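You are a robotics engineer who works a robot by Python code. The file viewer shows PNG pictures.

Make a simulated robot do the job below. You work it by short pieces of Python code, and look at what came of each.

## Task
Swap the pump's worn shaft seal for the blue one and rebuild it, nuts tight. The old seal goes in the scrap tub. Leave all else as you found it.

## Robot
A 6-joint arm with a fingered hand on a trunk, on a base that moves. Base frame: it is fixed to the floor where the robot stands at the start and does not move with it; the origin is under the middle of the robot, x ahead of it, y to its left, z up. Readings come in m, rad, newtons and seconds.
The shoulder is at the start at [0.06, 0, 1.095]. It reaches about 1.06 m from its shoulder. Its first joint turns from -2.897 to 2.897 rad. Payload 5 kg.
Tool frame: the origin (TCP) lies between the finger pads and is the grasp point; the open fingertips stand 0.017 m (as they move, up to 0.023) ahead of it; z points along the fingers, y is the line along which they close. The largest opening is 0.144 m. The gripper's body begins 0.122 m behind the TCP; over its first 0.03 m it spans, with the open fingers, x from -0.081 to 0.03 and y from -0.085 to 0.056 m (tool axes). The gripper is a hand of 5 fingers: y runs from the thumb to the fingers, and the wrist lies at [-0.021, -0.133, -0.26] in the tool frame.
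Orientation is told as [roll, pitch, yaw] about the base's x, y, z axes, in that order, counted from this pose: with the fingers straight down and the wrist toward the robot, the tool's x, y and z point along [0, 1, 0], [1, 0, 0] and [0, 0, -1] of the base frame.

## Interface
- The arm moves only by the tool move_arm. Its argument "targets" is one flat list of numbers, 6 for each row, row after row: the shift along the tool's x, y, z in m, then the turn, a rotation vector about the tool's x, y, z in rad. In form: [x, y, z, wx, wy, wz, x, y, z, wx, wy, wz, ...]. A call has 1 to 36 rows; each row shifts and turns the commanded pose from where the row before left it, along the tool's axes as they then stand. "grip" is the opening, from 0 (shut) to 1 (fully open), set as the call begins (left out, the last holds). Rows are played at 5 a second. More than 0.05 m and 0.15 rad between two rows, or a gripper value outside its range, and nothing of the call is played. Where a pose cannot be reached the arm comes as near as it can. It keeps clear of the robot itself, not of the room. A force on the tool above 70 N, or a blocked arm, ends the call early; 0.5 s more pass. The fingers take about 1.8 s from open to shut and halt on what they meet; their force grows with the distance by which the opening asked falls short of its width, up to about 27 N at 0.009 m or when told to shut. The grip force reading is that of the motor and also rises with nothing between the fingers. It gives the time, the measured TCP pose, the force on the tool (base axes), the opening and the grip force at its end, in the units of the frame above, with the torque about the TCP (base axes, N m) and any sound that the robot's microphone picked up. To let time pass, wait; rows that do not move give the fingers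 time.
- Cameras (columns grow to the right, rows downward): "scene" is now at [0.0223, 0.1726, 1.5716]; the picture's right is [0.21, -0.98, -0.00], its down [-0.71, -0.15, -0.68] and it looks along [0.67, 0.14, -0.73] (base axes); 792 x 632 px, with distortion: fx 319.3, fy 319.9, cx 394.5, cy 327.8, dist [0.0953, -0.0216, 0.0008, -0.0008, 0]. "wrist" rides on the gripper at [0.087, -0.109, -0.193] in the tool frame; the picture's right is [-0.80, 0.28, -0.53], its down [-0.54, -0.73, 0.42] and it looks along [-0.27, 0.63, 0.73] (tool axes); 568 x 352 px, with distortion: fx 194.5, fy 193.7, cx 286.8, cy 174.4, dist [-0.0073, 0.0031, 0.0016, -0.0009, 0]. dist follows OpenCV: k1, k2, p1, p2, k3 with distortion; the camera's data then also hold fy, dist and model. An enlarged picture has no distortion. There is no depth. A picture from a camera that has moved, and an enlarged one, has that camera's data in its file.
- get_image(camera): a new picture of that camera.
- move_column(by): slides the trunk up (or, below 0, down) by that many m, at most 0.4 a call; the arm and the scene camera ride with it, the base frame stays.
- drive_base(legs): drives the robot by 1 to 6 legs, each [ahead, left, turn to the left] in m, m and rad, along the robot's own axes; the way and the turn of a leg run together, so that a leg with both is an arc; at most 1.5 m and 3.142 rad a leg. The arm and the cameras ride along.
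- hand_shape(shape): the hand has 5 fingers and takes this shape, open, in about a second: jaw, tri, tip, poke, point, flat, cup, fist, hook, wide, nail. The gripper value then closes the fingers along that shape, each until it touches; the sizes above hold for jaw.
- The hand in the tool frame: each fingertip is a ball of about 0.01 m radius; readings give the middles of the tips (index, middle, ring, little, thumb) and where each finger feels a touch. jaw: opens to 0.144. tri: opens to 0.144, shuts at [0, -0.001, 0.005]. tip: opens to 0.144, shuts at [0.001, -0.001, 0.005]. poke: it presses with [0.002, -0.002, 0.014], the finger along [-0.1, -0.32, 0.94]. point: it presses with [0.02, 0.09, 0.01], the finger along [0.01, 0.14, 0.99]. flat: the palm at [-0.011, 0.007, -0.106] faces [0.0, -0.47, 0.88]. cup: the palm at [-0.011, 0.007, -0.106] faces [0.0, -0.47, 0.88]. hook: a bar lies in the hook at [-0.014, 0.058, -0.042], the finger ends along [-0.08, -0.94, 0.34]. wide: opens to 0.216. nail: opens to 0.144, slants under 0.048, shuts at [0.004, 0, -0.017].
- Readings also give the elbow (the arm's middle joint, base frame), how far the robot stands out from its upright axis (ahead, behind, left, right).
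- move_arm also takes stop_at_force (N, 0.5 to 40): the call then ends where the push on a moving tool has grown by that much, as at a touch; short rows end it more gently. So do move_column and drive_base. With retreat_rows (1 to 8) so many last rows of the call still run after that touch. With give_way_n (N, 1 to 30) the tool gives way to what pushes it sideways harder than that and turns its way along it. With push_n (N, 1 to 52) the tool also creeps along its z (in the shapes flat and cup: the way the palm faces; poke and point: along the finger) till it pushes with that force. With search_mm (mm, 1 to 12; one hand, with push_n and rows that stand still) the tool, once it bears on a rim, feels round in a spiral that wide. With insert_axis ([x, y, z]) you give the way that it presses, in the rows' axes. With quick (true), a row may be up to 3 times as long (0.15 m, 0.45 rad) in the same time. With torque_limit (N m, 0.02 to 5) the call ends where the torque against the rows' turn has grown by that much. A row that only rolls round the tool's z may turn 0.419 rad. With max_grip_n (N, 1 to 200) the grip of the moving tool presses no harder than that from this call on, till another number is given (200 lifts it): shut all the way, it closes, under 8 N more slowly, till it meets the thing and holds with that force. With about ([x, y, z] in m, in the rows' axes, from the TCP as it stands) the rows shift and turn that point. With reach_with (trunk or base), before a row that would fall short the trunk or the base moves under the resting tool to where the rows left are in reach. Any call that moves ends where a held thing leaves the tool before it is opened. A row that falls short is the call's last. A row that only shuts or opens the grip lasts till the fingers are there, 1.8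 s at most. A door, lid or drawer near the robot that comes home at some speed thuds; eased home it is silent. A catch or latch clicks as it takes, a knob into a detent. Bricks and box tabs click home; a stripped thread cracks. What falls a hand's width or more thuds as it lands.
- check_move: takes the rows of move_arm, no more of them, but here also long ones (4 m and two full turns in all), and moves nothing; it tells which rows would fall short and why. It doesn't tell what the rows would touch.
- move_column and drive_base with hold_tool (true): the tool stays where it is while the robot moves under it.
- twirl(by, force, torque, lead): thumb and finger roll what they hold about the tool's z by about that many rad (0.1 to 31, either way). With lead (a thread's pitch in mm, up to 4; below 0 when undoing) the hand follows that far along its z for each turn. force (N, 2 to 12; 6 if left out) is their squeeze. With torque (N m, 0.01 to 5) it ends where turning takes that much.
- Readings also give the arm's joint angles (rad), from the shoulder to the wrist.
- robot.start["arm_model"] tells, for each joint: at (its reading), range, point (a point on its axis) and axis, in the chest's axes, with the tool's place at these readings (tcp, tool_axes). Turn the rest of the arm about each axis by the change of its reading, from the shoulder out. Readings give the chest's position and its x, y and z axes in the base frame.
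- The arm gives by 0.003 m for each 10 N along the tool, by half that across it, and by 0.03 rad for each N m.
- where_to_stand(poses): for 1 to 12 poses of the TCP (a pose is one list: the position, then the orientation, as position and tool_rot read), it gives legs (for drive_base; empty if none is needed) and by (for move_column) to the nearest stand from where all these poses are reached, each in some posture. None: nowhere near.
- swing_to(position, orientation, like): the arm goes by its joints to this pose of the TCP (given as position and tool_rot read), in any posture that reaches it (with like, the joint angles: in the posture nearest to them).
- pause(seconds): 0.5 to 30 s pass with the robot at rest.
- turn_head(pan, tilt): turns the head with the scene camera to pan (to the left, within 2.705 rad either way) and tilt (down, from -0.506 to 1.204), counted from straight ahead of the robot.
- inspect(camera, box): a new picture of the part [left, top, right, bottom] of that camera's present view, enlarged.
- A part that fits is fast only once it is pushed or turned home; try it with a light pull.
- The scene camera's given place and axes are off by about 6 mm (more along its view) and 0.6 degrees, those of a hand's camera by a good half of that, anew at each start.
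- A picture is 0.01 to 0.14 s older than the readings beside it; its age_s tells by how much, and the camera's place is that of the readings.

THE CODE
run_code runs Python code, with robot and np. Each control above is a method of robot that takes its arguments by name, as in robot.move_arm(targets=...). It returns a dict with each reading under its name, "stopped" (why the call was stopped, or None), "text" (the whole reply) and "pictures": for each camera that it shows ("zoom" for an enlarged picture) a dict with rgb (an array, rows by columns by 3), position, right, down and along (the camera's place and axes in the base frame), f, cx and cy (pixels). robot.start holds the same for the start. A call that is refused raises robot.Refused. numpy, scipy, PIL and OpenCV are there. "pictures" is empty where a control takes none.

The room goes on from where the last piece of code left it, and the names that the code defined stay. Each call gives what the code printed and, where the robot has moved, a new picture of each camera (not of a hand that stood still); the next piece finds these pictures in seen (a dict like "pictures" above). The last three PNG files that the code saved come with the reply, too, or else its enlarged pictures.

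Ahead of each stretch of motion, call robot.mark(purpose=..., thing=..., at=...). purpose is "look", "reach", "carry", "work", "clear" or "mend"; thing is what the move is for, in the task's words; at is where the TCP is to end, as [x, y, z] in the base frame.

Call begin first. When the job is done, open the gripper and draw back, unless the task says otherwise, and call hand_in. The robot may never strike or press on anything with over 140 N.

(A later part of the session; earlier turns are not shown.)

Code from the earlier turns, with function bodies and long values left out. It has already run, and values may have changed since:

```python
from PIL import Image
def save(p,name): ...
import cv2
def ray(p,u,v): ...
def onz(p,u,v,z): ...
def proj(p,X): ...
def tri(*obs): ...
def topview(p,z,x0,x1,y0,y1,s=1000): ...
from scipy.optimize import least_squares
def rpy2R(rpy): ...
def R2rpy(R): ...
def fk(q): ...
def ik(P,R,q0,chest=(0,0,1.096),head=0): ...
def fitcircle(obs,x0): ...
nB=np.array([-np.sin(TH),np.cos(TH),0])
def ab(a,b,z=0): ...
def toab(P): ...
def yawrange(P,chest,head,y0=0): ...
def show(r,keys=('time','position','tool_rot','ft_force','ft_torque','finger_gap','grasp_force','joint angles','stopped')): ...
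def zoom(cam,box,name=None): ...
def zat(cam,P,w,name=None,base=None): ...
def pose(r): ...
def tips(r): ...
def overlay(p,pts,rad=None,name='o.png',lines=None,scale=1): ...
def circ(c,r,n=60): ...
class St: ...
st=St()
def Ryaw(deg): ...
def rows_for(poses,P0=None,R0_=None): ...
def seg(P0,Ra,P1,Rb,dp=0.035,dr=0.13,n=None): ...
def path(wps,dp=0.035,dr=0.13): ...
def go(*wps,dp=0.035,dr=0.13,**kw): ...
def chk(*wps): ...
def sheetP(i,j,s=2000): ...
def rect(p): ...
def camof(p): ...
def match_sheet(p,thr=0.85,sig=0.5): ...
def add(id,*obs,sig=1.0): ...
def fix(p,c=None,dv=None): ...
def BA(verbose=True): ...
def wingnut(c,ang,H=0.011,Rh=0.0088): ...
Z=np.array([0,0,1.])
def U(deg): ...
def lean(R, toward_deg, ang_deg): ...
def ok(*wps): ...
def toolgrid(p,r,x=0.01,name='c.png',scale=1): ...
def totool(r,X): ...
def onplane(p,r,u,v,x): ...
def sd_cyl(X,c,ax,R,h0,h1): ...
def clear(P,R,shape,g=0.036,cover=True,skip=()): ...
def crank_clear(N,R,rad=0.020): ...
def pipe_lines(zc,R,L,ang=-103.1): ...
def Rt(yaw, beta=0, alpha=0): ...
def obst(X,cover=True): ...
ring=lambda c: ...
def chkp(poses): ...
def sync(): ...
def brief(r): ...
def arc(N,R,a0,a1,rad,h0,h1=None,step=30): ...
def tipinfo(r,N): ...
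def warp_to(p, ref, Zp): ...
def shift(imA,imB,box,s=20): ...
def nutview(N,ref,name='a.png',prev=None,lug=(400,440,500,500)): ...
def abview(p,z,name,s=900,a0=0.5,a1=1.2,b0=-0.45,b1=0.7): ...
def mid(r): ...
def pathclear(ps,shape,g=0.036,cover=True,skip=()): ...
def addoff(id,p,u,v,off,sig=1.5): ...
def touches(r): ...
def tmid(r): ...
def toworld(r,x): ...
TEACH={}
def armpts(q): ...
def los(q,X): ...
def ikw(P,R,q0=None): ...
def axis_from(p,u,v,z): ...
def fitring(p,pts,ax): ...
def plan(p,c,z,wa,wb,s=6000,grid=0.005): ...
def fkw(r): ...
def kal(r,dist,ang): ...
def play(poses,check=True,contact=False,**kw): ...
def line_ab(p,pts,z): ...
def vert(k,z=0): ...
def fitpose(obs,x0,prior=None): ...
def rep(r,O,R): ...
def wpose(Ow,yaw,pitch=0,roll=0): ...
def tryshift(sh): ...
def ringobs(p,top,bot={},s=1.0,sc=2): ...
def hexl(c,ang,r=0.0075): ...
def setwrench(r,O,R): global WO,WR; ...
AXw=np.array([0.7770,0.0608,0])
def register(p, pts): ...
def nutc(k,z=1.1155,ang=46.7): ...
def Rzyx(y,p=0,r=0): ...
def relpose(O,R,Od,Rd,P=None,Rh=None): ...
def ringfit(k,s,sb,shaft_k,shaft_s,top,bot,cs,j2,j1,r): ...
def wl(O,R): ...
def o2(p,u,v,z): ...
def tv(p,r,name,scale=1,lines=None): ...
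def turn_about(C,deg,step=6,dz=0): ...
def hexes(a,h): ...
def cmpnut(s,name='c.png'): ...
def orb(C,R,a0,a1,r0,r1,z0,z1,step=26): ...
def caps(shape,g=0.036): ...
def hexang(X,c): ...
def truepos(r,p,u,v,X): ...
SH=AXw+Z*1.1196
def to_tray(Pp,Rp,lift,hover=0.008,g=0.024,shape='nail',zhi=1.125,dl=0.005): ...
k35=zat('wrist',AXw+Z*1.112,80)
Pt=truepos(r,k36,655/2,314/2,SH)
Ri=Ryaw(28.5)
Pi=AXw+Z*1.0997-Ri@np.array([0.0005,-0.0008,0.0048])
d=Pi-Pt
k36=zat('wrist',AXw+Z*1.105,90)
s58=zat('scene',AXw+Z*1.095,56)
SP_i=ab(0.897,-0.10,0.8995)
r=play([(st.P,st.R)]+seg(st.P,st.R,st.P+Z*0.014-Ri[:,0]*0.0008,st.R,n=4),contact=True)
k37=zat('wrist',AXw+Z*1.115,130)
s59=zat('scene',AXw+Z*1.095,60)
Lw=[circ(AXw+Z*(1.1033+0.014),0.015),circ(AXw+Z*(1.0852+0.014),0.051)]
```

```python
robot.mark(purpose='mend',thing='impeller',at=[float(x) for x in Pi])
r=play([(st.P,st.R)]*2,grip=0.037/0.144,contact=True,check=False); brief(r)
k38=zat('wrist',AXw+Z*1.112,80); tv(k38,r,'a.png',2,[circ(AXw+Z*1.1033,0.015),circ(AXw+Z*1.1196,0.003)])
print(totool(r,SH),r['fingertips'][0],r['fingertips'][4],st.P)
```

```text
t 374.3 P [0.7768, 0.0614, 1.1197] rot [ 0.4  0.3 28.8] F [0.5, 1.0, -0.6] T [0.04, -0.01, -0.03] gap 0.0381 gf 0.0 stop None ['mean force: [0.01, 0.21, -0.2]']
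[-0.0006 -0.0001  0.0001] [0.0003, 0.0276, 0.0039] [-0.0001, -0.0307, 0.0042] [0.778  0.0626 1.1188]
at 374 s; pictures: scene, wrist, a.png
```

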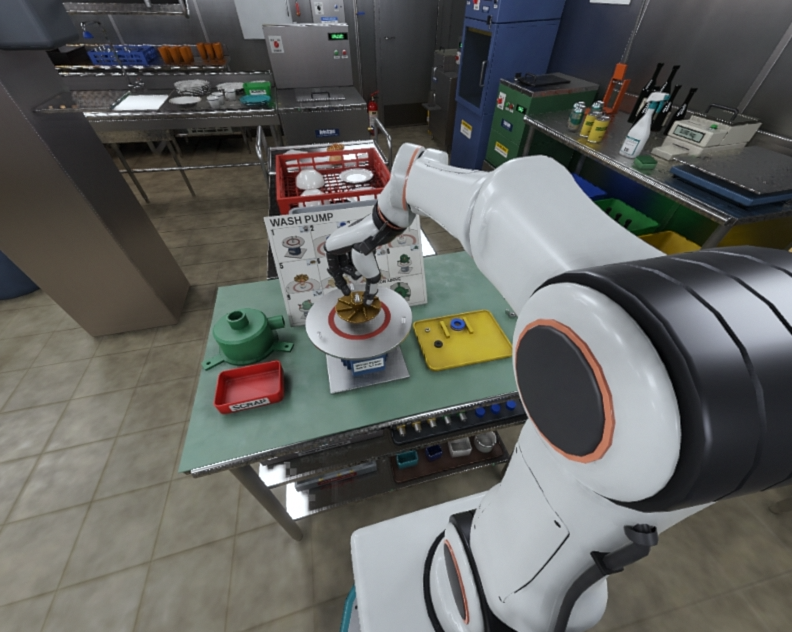

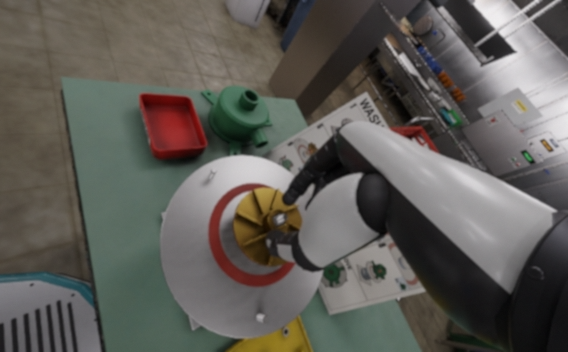

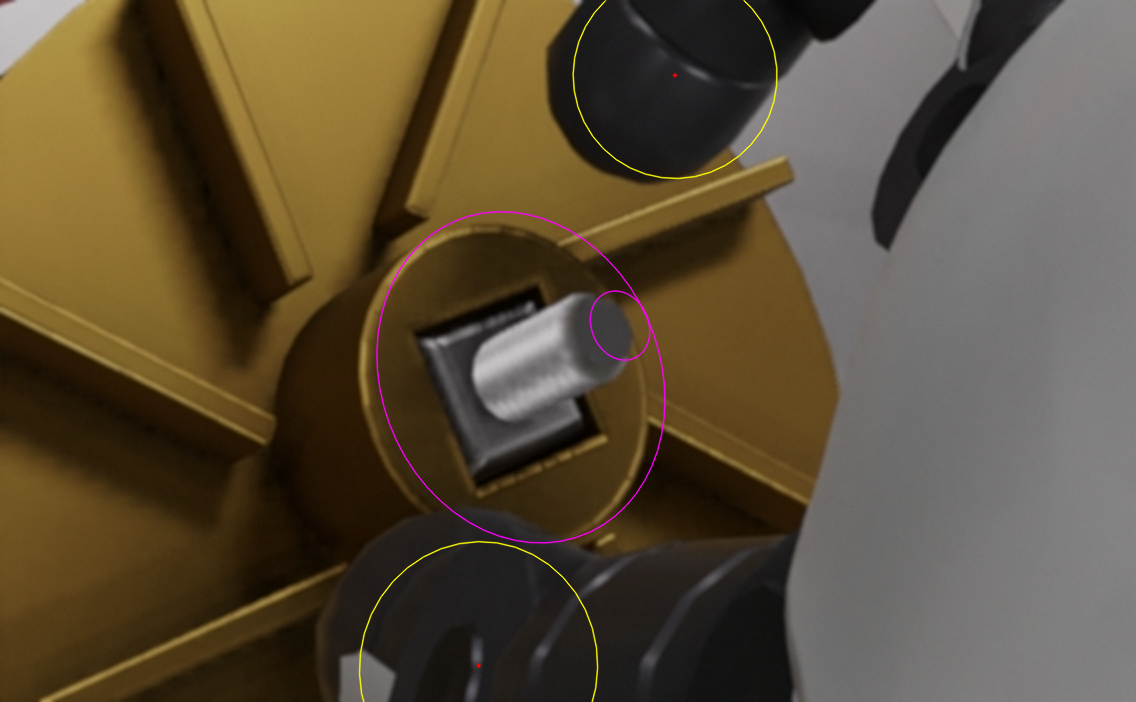

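```python
r=go((st.P-Z*0.0148,st.R,0.004),stop_at_force=3,contact=True); brief(r)
r=play([(st.P,st.R)]*5,grip=0,max_grip_n=24,contact=True,check=False); brief(r); print(r['fingertips'][0],r['fingertips'][4])
TEACH['imp_on']=r
if r['grasp_force']>12:
  for i in range(2):
    r=play(seg(st.P,st.R,st.P+Z*0.002,st.R,n=1)+[(st.P+Z*0.002,st.R)]*2,contact=True,check=False); brief(r); print(r['fingertips'][0],r['fingertips'][4])
k39=zat('wrist',AXw+Z*1.105,90); s60=zat('scene',AXw+Z*1.095,56)
Lw=[circ(AXw+Z*(1.1033),0.015),circ(AXw+Z*(1.0852),0.051)]
tv(k39,r,'a.png',2,Lw); tv(s60,r,'b.png',1,Lw)
```

```text
t 375.6 P [0.7775, 0.0607, 1.1035] rot [ 0.4  0.3 28.9] F [-0.3, -1.0, 0.3] T [0.01, 0.04, 0.02] gap 0.0384 gf 0.0 stop None ['touch: [-, -, -, -, [0.0057, -0.0238, 0.0102]]']
t 377.3 P [0.7769, 0.0622, 1.1052] rot [ 0.3  0.3 28.9] F [0.0, -0.2, 2.3] T [-0.01, -0.03, 0.0] gap 0.0286 gf 13.0 stop None ['mean force: [-0.03, 0.09, 1.86]', 'touch: [[-0.0007, 0.0153, 0.0069], -, -, -, [0.0002, -0.0176, 0.006]]']
[0.0005, 0.022, 0.0051] [-0.0015, -0.0244, 0.0042]
t 378.4 P [0.7766, 0.0612, 1.1046] rot [ 0.4  0.3 28.9] F [-0.7, 1.5, -1.9] T [0.04, 0.0, 0.03] gap 0.0241 gf 21.2 stop None ['mean force: [0.04, 1.01, -1.39]', 'touch: [[-0.0018, 0.0151, 0.0058], -, -, -, [-0.0005, -0.0153, 0.0057]]']
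[0.0001, 0.0216, 0.0045] [-0.0007, -0.0233, 0.0044]
t 379.4 P [0.7761, 0.0626, 1.1065] rot [ 0.4  0.3 28.8] F [0.8, -0.5, -4.0] T [-0.02, 0.02, 0.0] gap 0.0248 gf 23.5 stop None ['mean force: [0.29, 0.21, -4.26]', 'touch: [[-0.0003, 0.0161, 0.0053], -, -, -, [-0.0013, -0.0151, 0.004]]']
[0.0012, 0.0204, 0.0051] [-0.0007, -0.0233, 0.0044]
at 379 s; pictures: scene, wrist, a.png, b.png
```

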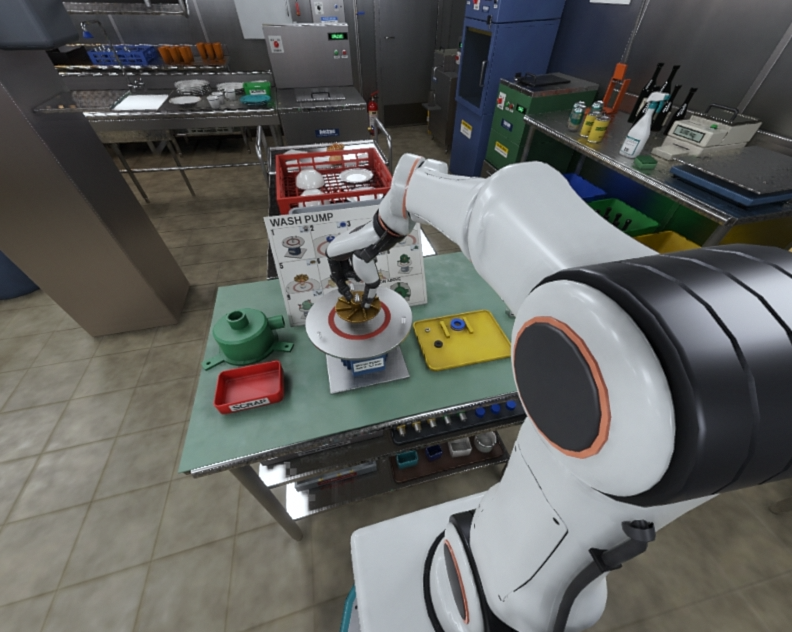

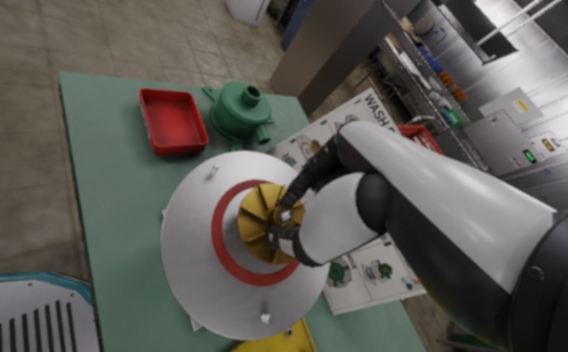

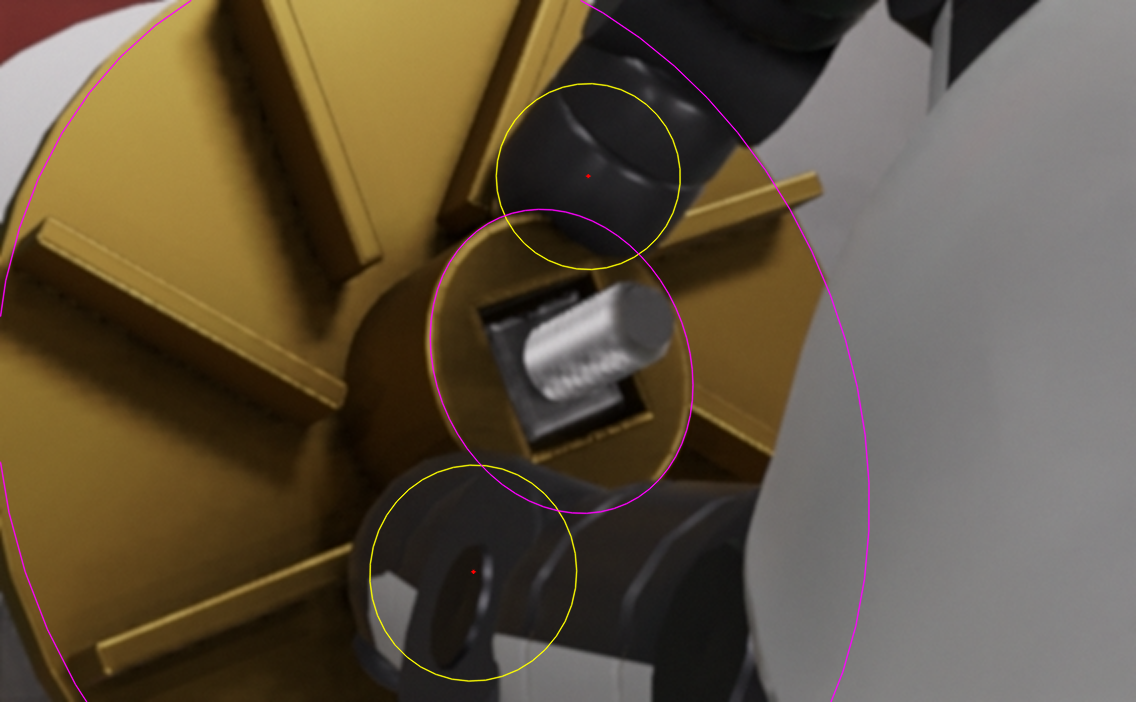

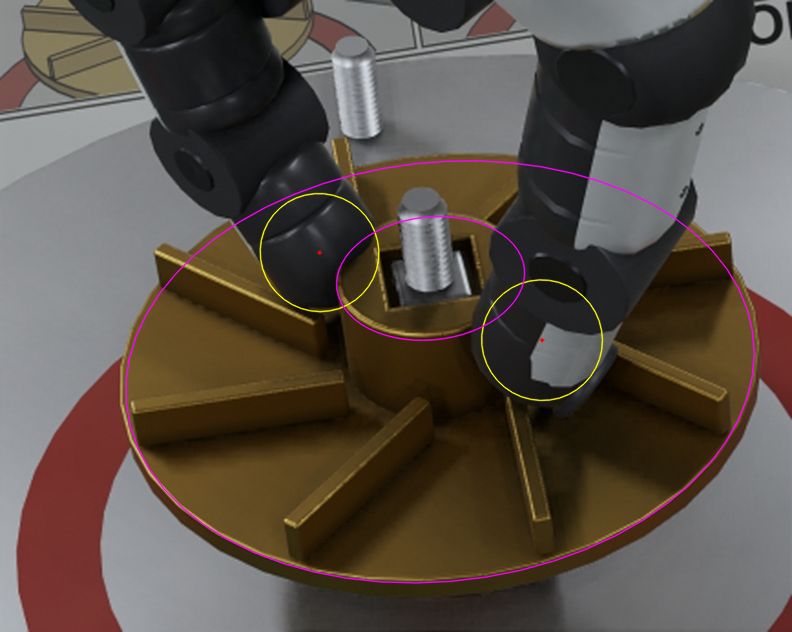

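```python
robot.mark(purpose='carry',thing='impeller',at=[float(x) for x in SP_i+Z*0.024])
r=play(seg(st.P,st.R,st.P+Z*0.012,st.R,n=4)+[(st.P+Z*0.012,st.R)]*2,contact=True,check=False,grip=0,max_grip_n=200); brief(r); print(r['fingertips'][0],r['fingertips'][4])
k40=zoom('wrist',[235,170,325,226]); s61=zat('scene',AXw+Z*1.095,56)
k39b=k39
def handframe_diff(pa,pb,name):
    # show pb resampled in pa's pixel grid, for two wrist zooms (both fixed to the hand)
    pass
Lw=[circ(AXw+Z*(1.1033+0.013),0.015),circ(AXw+Z*(1.0852+0.013),0.051)]
k40=zat('wrist',AXw+Z*1.117,90)
tv(k40,r,'a.png',2,Lw); tv(s61,r,'b.png',1,Lw)
```

```text
t 380.7 P [0.7768, 0.0618, 1.1187] rot [ 0.4  0.3 28.9] F [-2.2, 1.8, -5.5] T [0.05, 0.04, 0.04] gap 0.0234 gf 27.1 stop None ['mean force: [-2.3, 1.28, -5.08]', 'touch: [[-0.002, 0.0157, 0.0065], -, -, -, [-0.0026, -0.0155, 0.0041]]']
[-0.0002, 0.0223, 0.0048] [-0.0006, -0.0232, 0.0037]
at 381 s; pictures: scene, wrist, a.png, b.png
```

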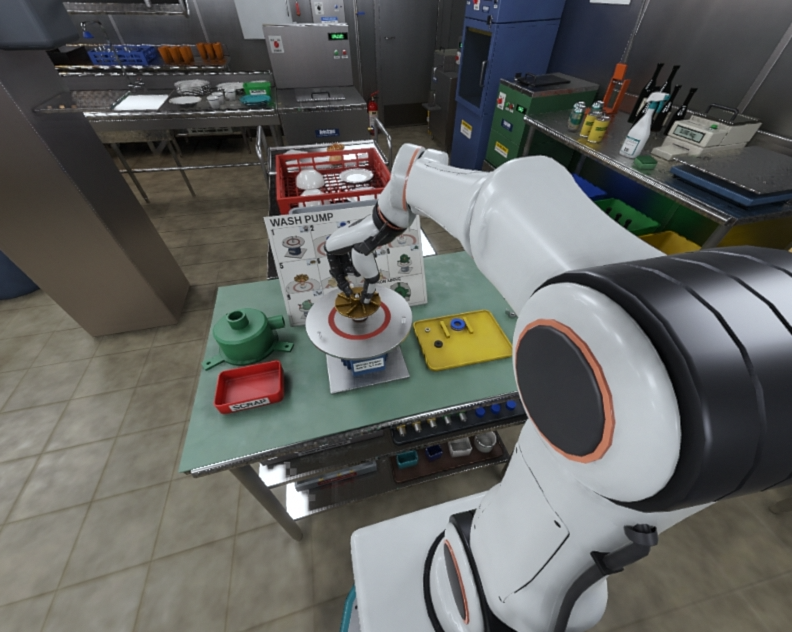

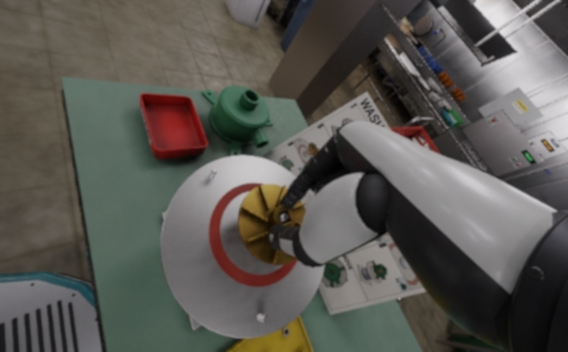

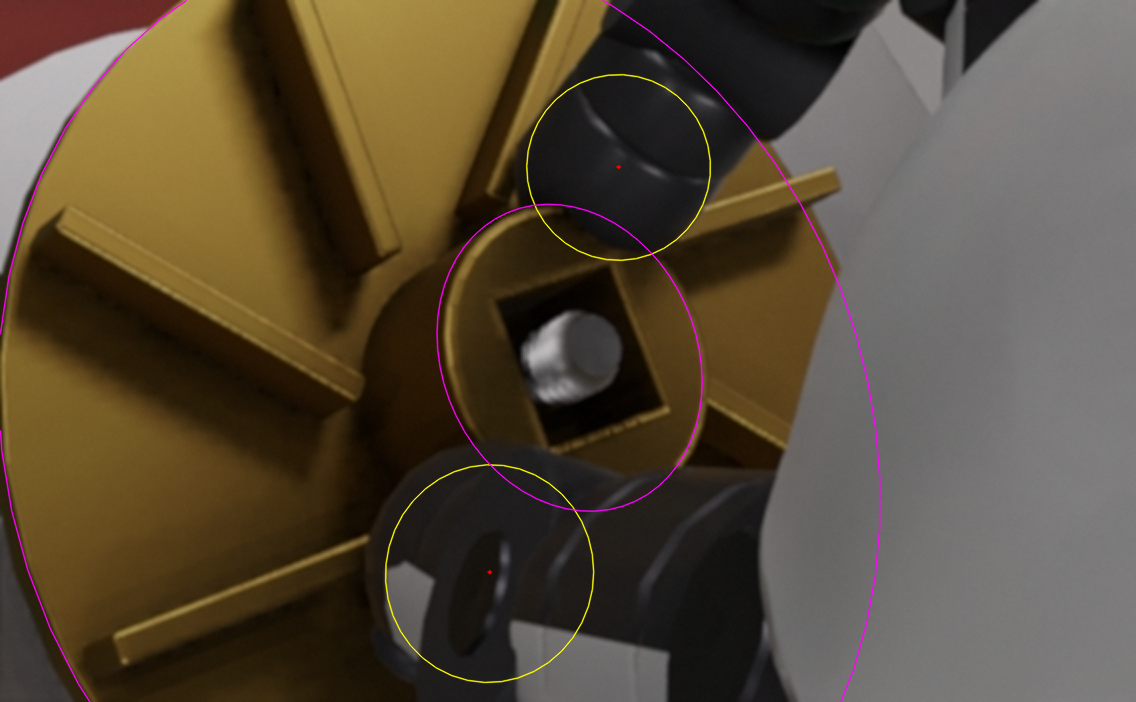

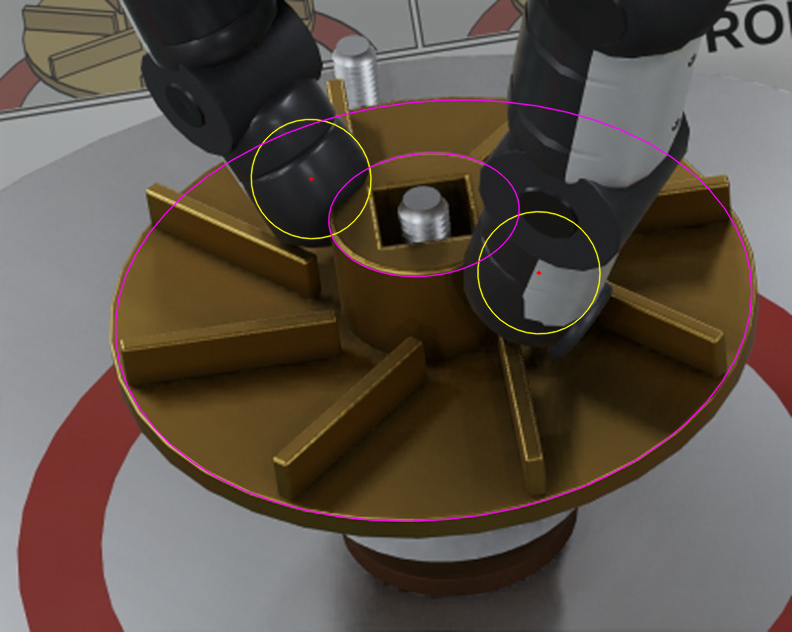

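```python
P0=st.P+np.array([-0.0009,0.0005,0])
r=go((P0+Z*0.006,st.R,0.006),(P0+Z*0.042,st.R,0.009),contact=True); brief(r)
TEACH['imp_up']=r; IMP_P=st.P.copy(); IMP_R=st.R.copy()
k41=zat('wrist',AXw+Z*1.15,130); s62=zat('scene',AXw+Z*1.10,70)
tv(k41,r,'a.png',2); tv(s62,r,'b.png',1)
s63=zat('scene',AXw+Z*1.075,36,'c.png')
```

```text
t 382.5 P [0.7749, 0.0626, 1.1613] rot [ 0.3  0.2 28.8] F [-0.1, 0.0, -4.1] T [0.03, 0.02, 0.02] gap 0.0234 gf 27.0 stop None ['touch: [[-0.0012, 0.0144, 0.0056], -, -, -, [-0.0015, -0.0145, 0.0042]]']
at 382 s; pictures: scene, wrist, a.png, b.png, c.png
```

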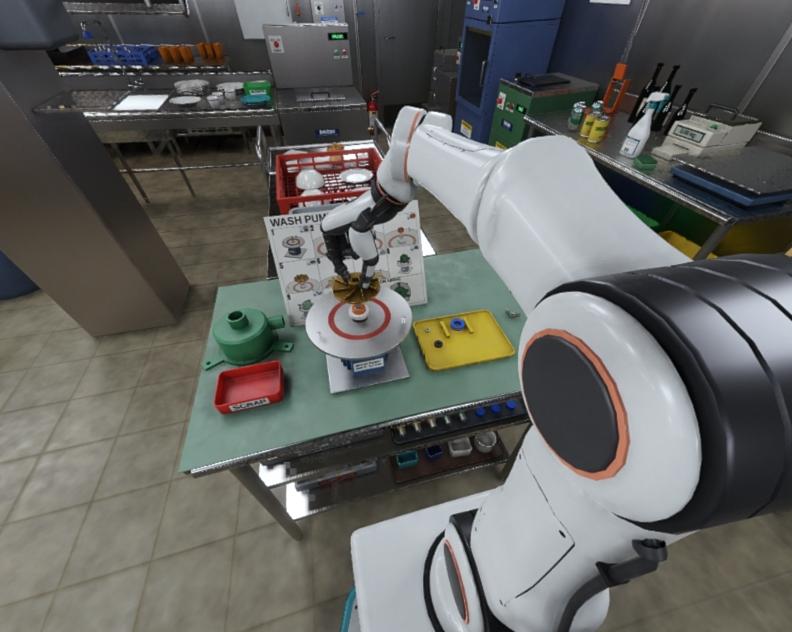

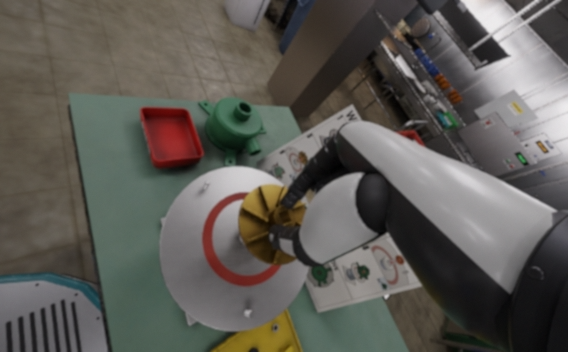

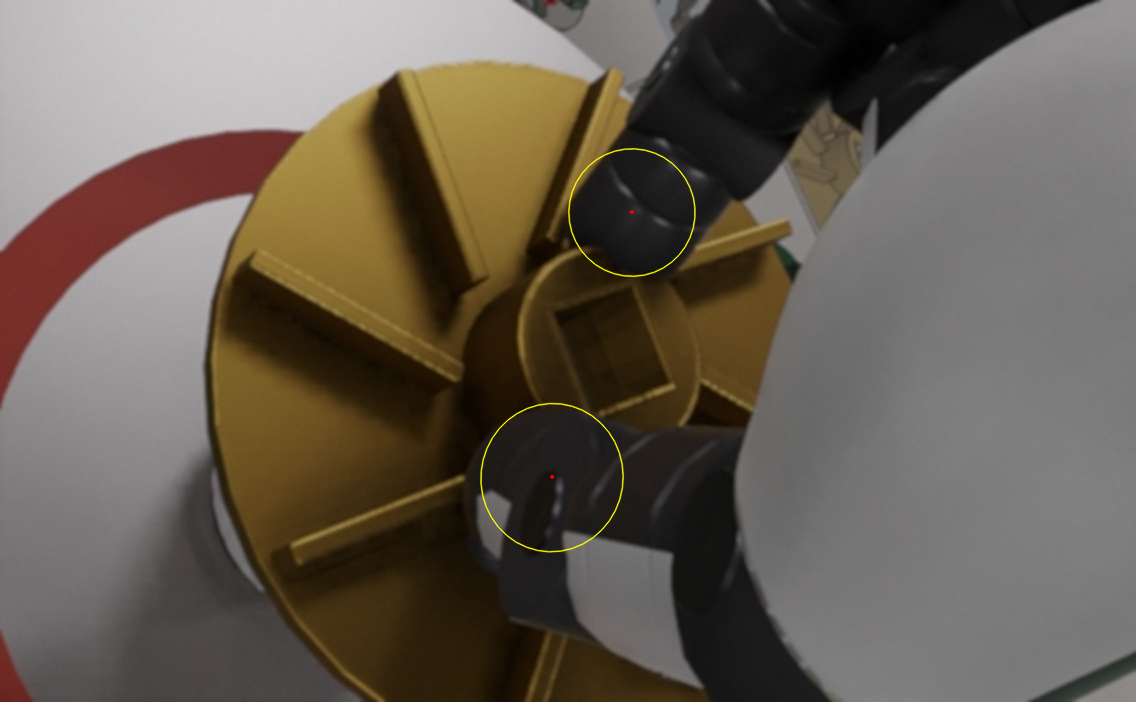

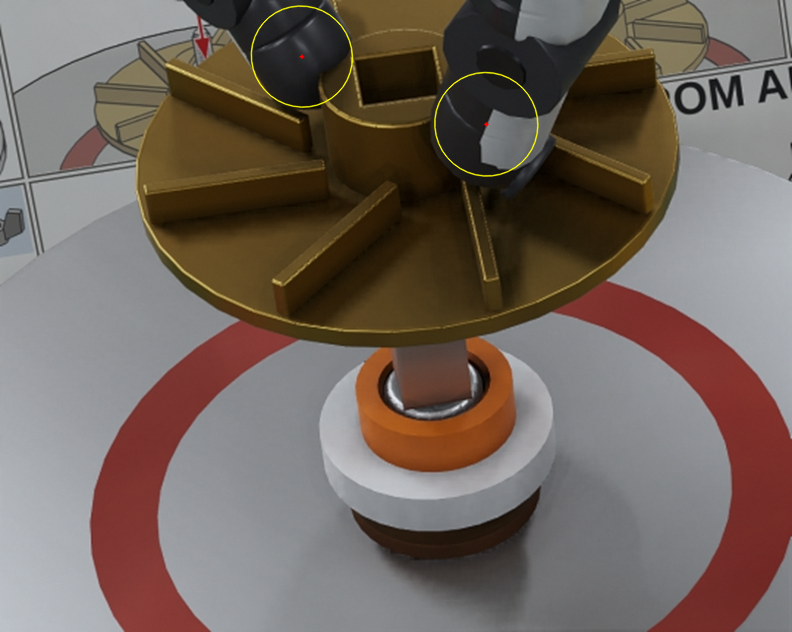

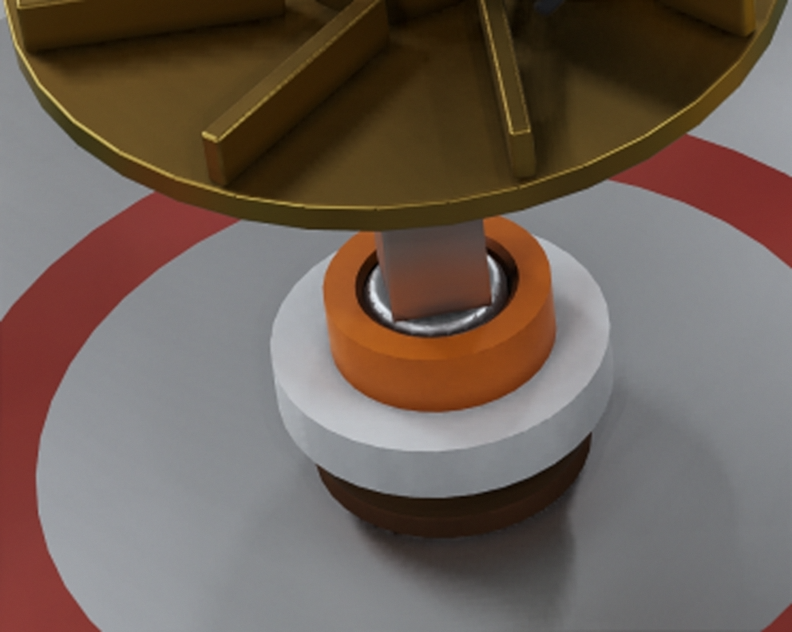

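```python
Pp=np.r_[SP_i[:2],0.924]
wps=[(ab(0.76,0.19,1.163),st.R,0.018),(ab(0.83,0.02,1.15),st.R,0.03),(ab(0.885,-0.08,1.06),st.R,0.03),(Pp+Z*0.05,st.R,0.028),(Pp+Z*0.008,st.R,0.013)]
print(pathclear(path(wps),'tip',0.03,cover=False,skip=('table',)))
r=go(*wps); brief(r)
if not r['stopped']:
    r=go((np.r_[st.P[:2],0.919],st.R,0.003),stop_at_force=3.5,contact=True); brief(r)
k42=zat('wrist',SP_i+Z*0.02,130); s64=zat('scene',SP_i+Z*0.01,60)
tv(k42,r,'a.png',2); tv(s64,r,'b.png',1)
```

```text
(0.0522, 'sheet')
t 388.1 P [0.8516, -0.3019, 0.9307] rot [ 0.1  0.  28.9] F [-0.7, 0.7, -4.1] T [0.01, -0.01, -0.06] gap 0.0234 gf 27.0 stop None ['touch: [[-0.0015, 0.0145, 0.0054], -, -, -, [-0.0021, -0.0149, 0.0035]]']
t 389.4 P [0.8516, -0.3012, 0.9245] rot [ 0.1  0.  28.9] F [-0.4, 0.0, -2.7] T [-0.01, 0.04, 0.01] gap 0.0234 gf 27.3 stop stopped in row 4: the force on the tool changed by as much as was asked; the commanded pose now lies on the row's line, as far along as the tool got ['touch: [[-0.0008, 0.0148, 0.005], -, -, -, [-0.0029, -0.0153, 0.0045]]', "stopped in row 4: the force on the tool changed by as much as was asked; the commanded pose now lies on the row's line, as far along as the tool got"]
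at 389 s; pictures: scene, wrist, a.png, b.png
```

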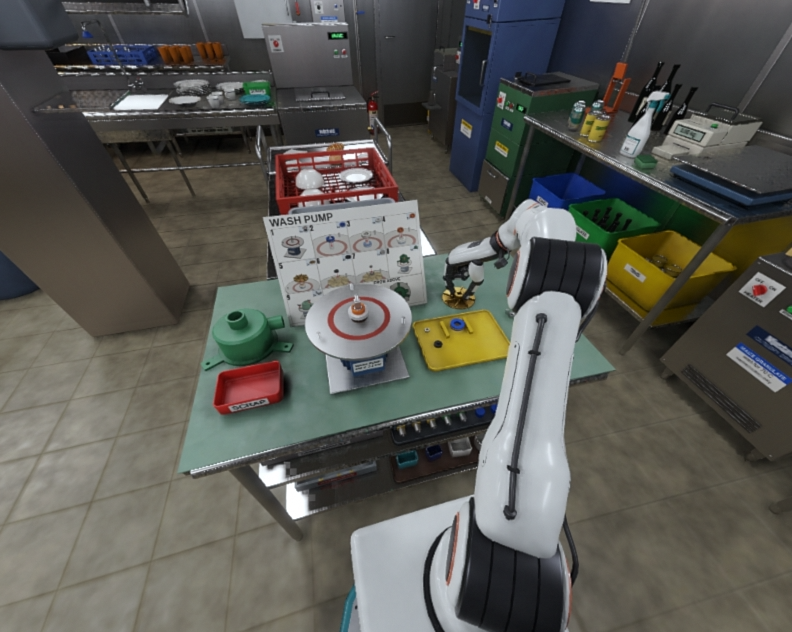

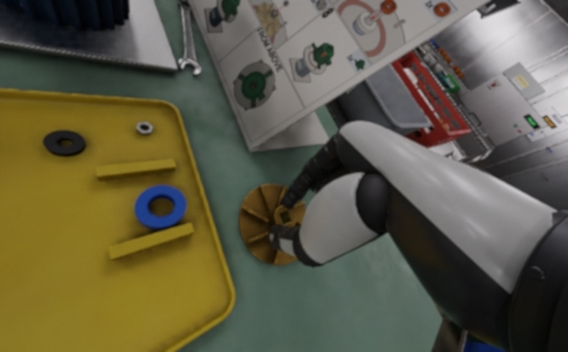

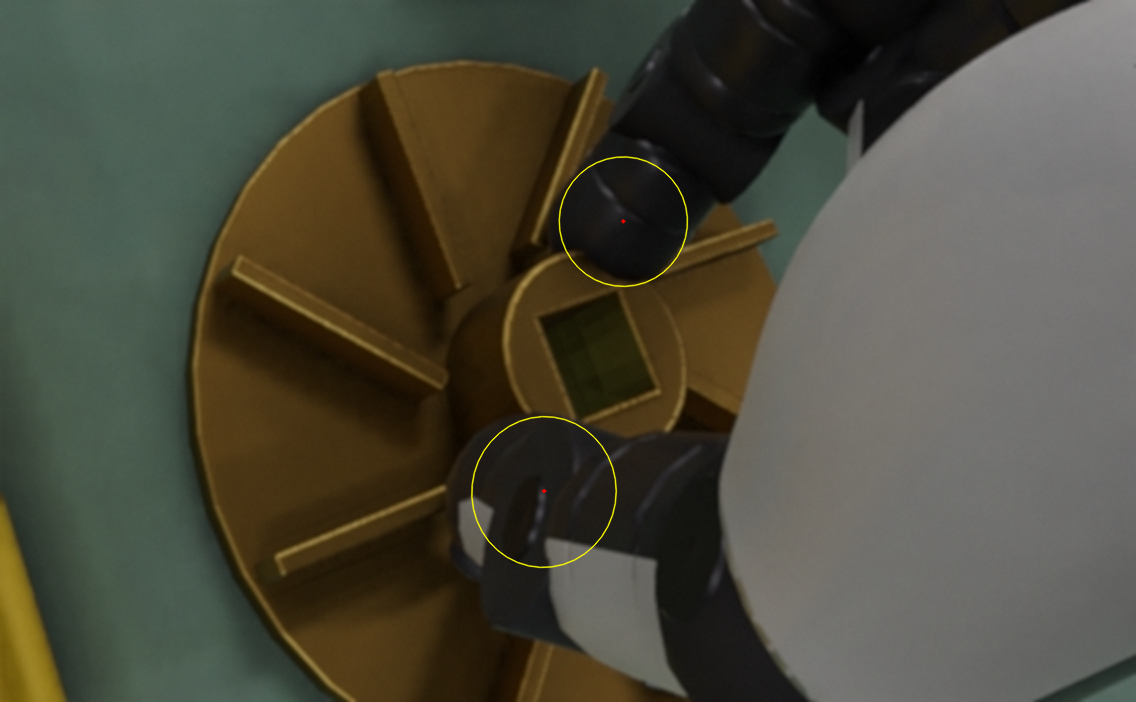

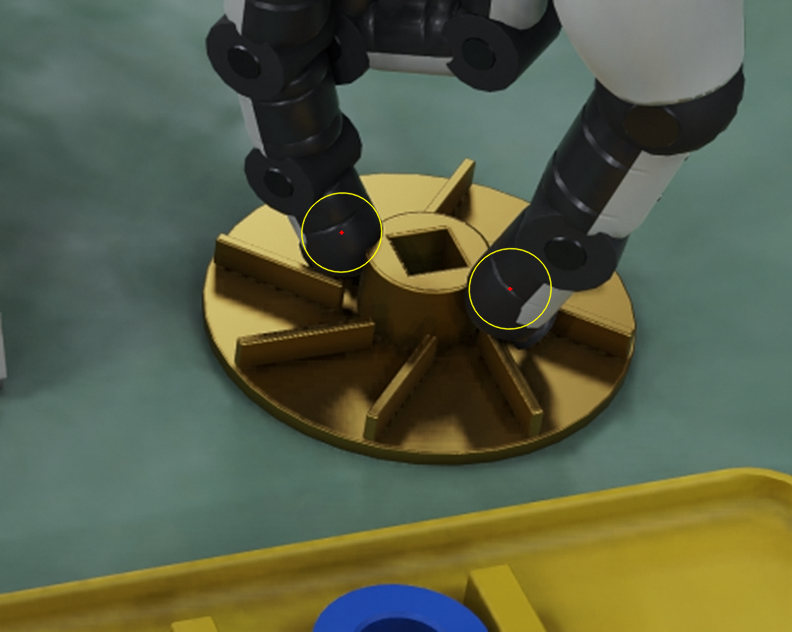

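```python
robot.mark(purpose='clear',thing='impeller',at=[float(x) for x in st.P+Z*0.05])
r=go((st.P-Z*0.001,st.R),contact=True,check=False); brief(r)
r=play([(st.P,st.R)]*2,grip=0.038/0.144,contact=True,check=False); brief(r)
TEACH['imp_table']=r; IMPT_P=st.P.copy()
pw=robot.get_image(camera='wrist')['pictures']['wrist']
k43=zoom('wrist',[235,175,335,237]); r43=r
k44=zoom('wrist',[95,165,230,249]); k45=zoom('wrist',[120,0,260,87]); k46=zoom('wrist',[35,100,195,199])
s65=zat('scene',AXw+Z*1.082,50,'c.png')
def up2(p,name): Image.fromarray(cv2.resize(p['rgb'],None,fx=2,fy=2,interpolation=cv2.INTER_CUBIC)).save(name)
up2(k44,'a.png'); up2(k45,'b.png')
```

```text
t 389.7 P [0.8516, -0.3012, 0.9245] rot [ 0.1  0.  28.9] F [-0.2, -0.7, -2.5] T [0.01, 0.0, -0.02] gap 0.0234 gf 26.9 stop None ['touch: [[-0.001, 0.0155, 0.006], -, -, -, [-0.0023, -0.0142, 0.0044]]']
t 391.4 P [0.8512, -0.3009, 0.924] rot [ 0.1  0.  28.9] F [0.7, -0.8, 1.1] T [0.02, -0.02, -0.07] gap 0.043 gf 12.0 stop None ['mean force: [0.07, -0.4, 0.84]', 'touch: [[0.0063, 0.032, 0.0114], -, -, -, -]']
at 391 s; pictures: scene, wrist, c.png, a.png, b.png
```

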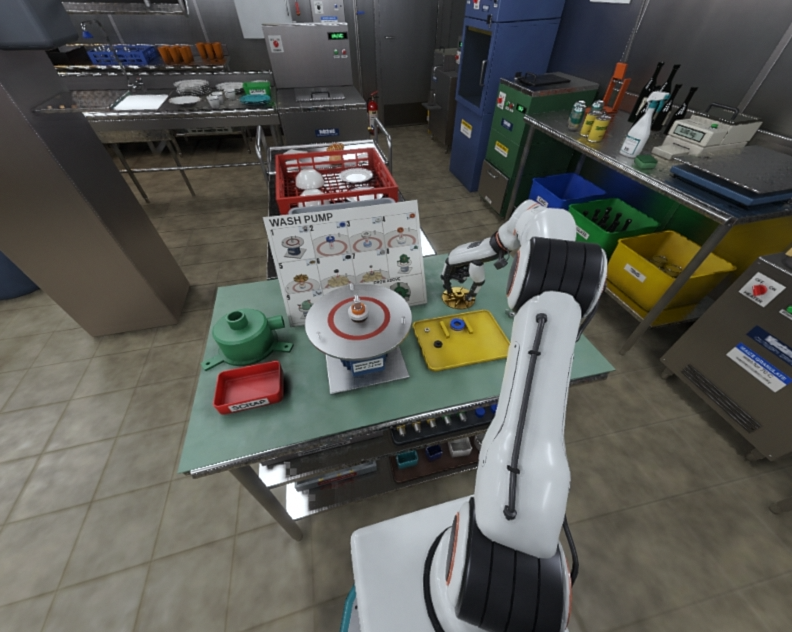

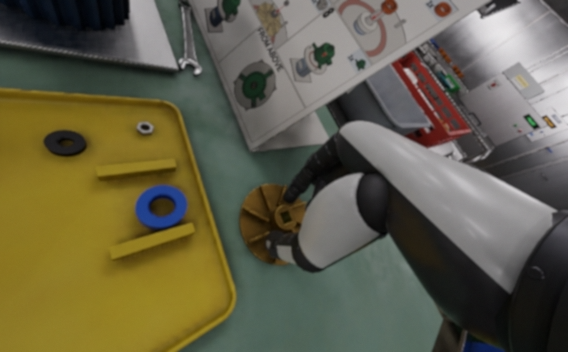

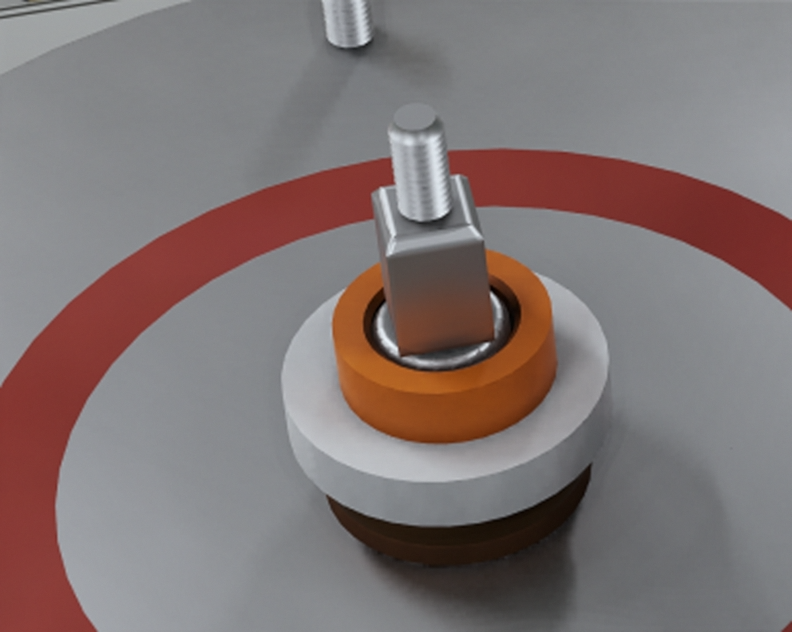

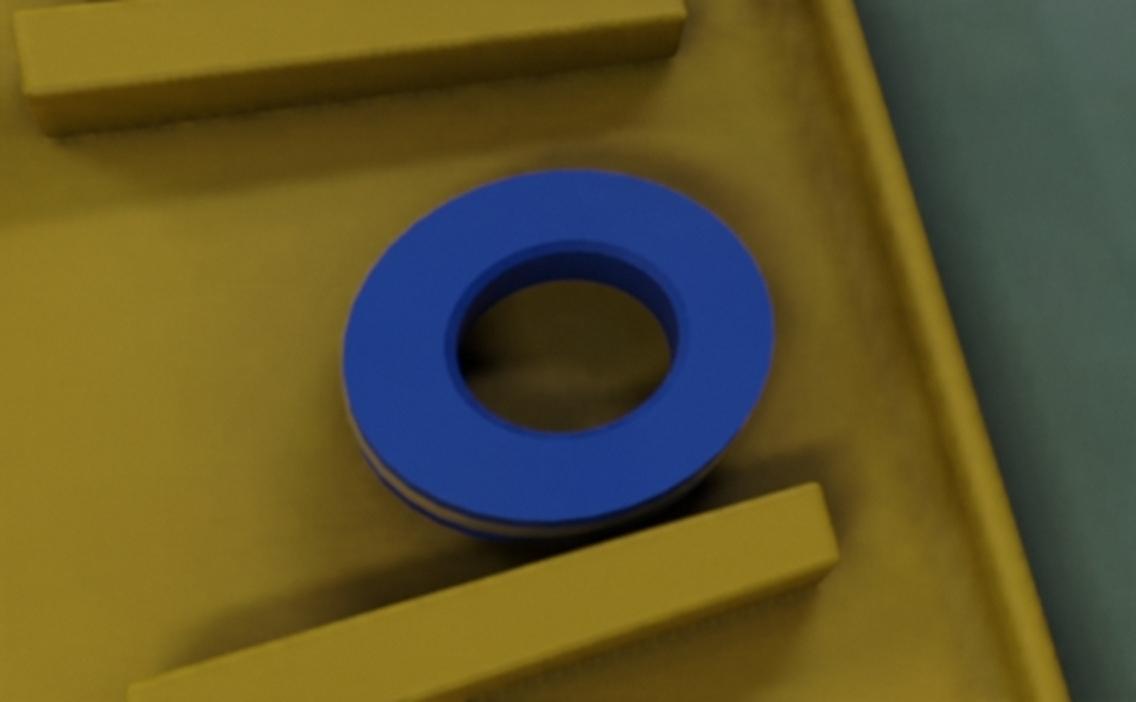

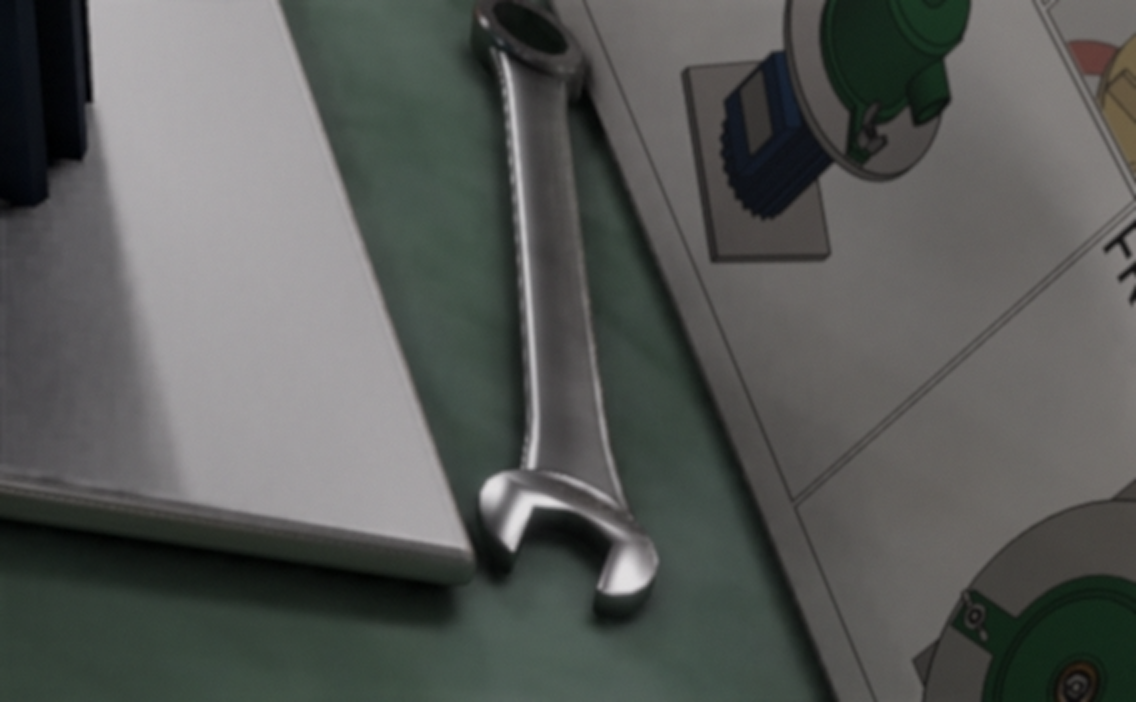

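```python
F65=register(s65,[(SH,np.array([414,117.5]))])
def fitc(p,pts,z):
    X=np.array([onz(p,u,v,z) for u,v in pts])[:,:2]
    s=least_squares(lambda x:np.linalg.norm(X-x[:2],axis=1)-x[2],[*X.mean(0),0.02]); return s.x.round(4),np.abs(s.fun).max().round(4)
sp=[(332,330),(345,362),(385,388),(445,394),(505,376),(543,345),(553,315),(535,275),(497,254),(352,283)]
wh=[(281,385),(300,435),(370,476),(445,482),(530,458),(590,405),(608,355),(585,302),(545,274),(305,322)]
print('spacer top',fitring(F65,sp,AXw)); print('white top',fitring(F65,wh,AXw))
for z in (1.0795,1.0805,1.0815): print(z,fitc(F65,sp,z))
for z in (1.0685,1.0695,1.0705): print(z,fitc(F65,wh,z))
def zfront(p,u,v,rad):
    o,d=ray(p,u,v); ts=np.linspace(0.5,1.0,50001); X=o+ts[:,None]*d; i=np.argmax(np.linalg.norm(X[:,:2]-AXw[:2],axis=1)<rad); return X[i,2].round(4)
print('spacer bottom',zfront(F65,445,442,0.016),'top',zfront(F65,445,394,0.016),'white',zfront(F65,445,482,0.024),zfront(F65,445,526,0.024),'seal bottom',zfront(F65,450,565,0.02))
K=fix(k44); bl=[(343,365),(400,232),(580,168),(735,232),(774,335),(725,448),(540,522),(395,478)]
cB=fitc(K,[(u/2,v/2) for u,v in bl],0.9164); print('blue',cB,toab(np.r_[cB[0][:2],0]))
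print('hole',fitc(K,[(u/2,v/2) for u,v in [(445,350),(575,238),(689,330),(555,438)]],0.9164))
print('rib R',[o2(K,u,v,0.9144) for u,v in [(130,683),(820,483),(838,560)]],'rib L',[o2(K,u,v,0.9144) for u,v in [(27,95),(686,15)]],'rim',[o2(K,u,v,0.913) for u,v in [(895,300),(945,300)]],o2(K,865,330,0.9044))
K=fix(k45); print('wrench ring',o2(K,530,30,0.9083),'tips',o2(K,508,552,0.9058),o2(K,615,595,0.9058),'throat',o2(K,570,508,0.9058),'neck',o2(K,575,478,0.9058),'edges',o2(K,479,500,0.9058),o2(K,657,560,0.9058),'foot',o2(K,470,548,0.9075))
```

```text
reg [ 0.23 -0.26] 0.0
spacer top (array([1.0814, 0.016 ]), np.float64(0.0005))
white top (array([1.072, 0.024]), np.float64(0.0008))
1.0795 (array([0.7788, 0.0598, 0.016 ]), np.float64(0.0002))
1.0805 (array([0.7778, 0.0601, 0.016 ]), np.float64(0.0002))
1.0815 (array([0.7767, 0.0605, 0.0159]), np.float64(0.0002))
1.0685 (array([0.7807, 0.0598, 0.0242]), np.float64(0.0006))
1.0695 (array([0.7796, 0.0602, 0.0241]), np.float64(0.0006))
1.0705 (array([0.7786, 0.0605, 0.0241]), np.float64(0.0006))
spacer bottom 1.0721 top 1.0815 white 1.0718 1.063 seal bottom 1.0509
blue (array([ 0.7502, -0.2248,  0.0201]), np.float64(0.0003)) [ 0.7816 -0.0489]
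hole (array([ 0.7503, -0.2246,  0.0113]), np.float64(0.0))
rib R [array([ 0.7418, -0.0705]), array([ 0.8012, -0.0724]), array([ 0.8006, -0.0814])] rib L [array([ 0.7432, -0.0101]), array([ 0.8026, -0.0113])] rim [array([ 0.8157, -0.0531]), array([ 0.8214, -0.0547])] [ 0.8136 -0.0536]
wrench ring [0.8929 0.295 ] tips [0.8488 0.1416] [0.8649 0.1352] throat [0.8628 0.1553] neck [0.8659 0.1635] edges [0.8472 0.1532] [0.8754 0.1458] foot [0.842  0.1391]
at 391 s; pictures: none, as the robot has not moved
```

```python
K=fix(k43); up2(k43,'c.png')
r=go((st.P+Z*0.045,st.R,0.012)); 
Rr=Ryaw(29); TR=np.array([0.0,-0.0022,0.0048])
Pr=AXw+Z*1.0662-Rr@TR; print(Pr)
robot.mark(purpose='reach',thing='white ring with orange spacer',at=[float(x) for x in Pr])
r=robot.hand_shape(shape='tri'); st.r=r
wps=[(ab(0.86,-0.05,1.07),st.R,0.04),(ab(0.80,0.08,1.145),Rr,0.04),(Pr+Z*0.078-nB*0.015,Rr,0.035),(Pr+Z*0.02,Rr,0.02)]
print(pathclear(path(wps),'tip',0.1,cover=False))
r=go(*wps,grip=0.060/0.144,max_grip_n=10); brief(r); print(r['fingertips'])
k47=zat('wrist',AXw+Z*1.085,110); s66=zat('scene',AXw+Z*1.085,56)
def tv3(p,r,name,scale=1,lines=None):
    overlay(fix(p),[toworld(r,np.array(t)) for t in np.array(r['fingertips'])[[0,1,4]]],0.0095,name,lines=lines,scale=scale)
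Lr=[circ(AXw+Z*1.071,0.024),circ(AXw+Z*1.0805,0.016),circ(SH,0.003)]
tv3(k47,r,'a.png',2,Lr); tv3(s66,r,'b.png',1,Lr)
```

```text
[0.7789 0.0619 1.071 ]
(0.0259, 'plate')
t 397.9 P [0.7778, 0.0652, 1.0893] rot [-0.1  0.  28.9] F [0.1, 0.2, -0.6] T [0.02, 0.0, 0.0] gap 0.0609 gf 0.1 stop None []
[[0.012, 0.0402, 0.006], [-0.0121, 0.0396, 0.0051], [-0.0348, -0.0102, -0.0787], [-0.0517, -0.0122, -0.0877], [0.0001, -0.0419, 0.0041]]
at 398 s; pictures: scene, wrist, c.png, a.png, b.png
```

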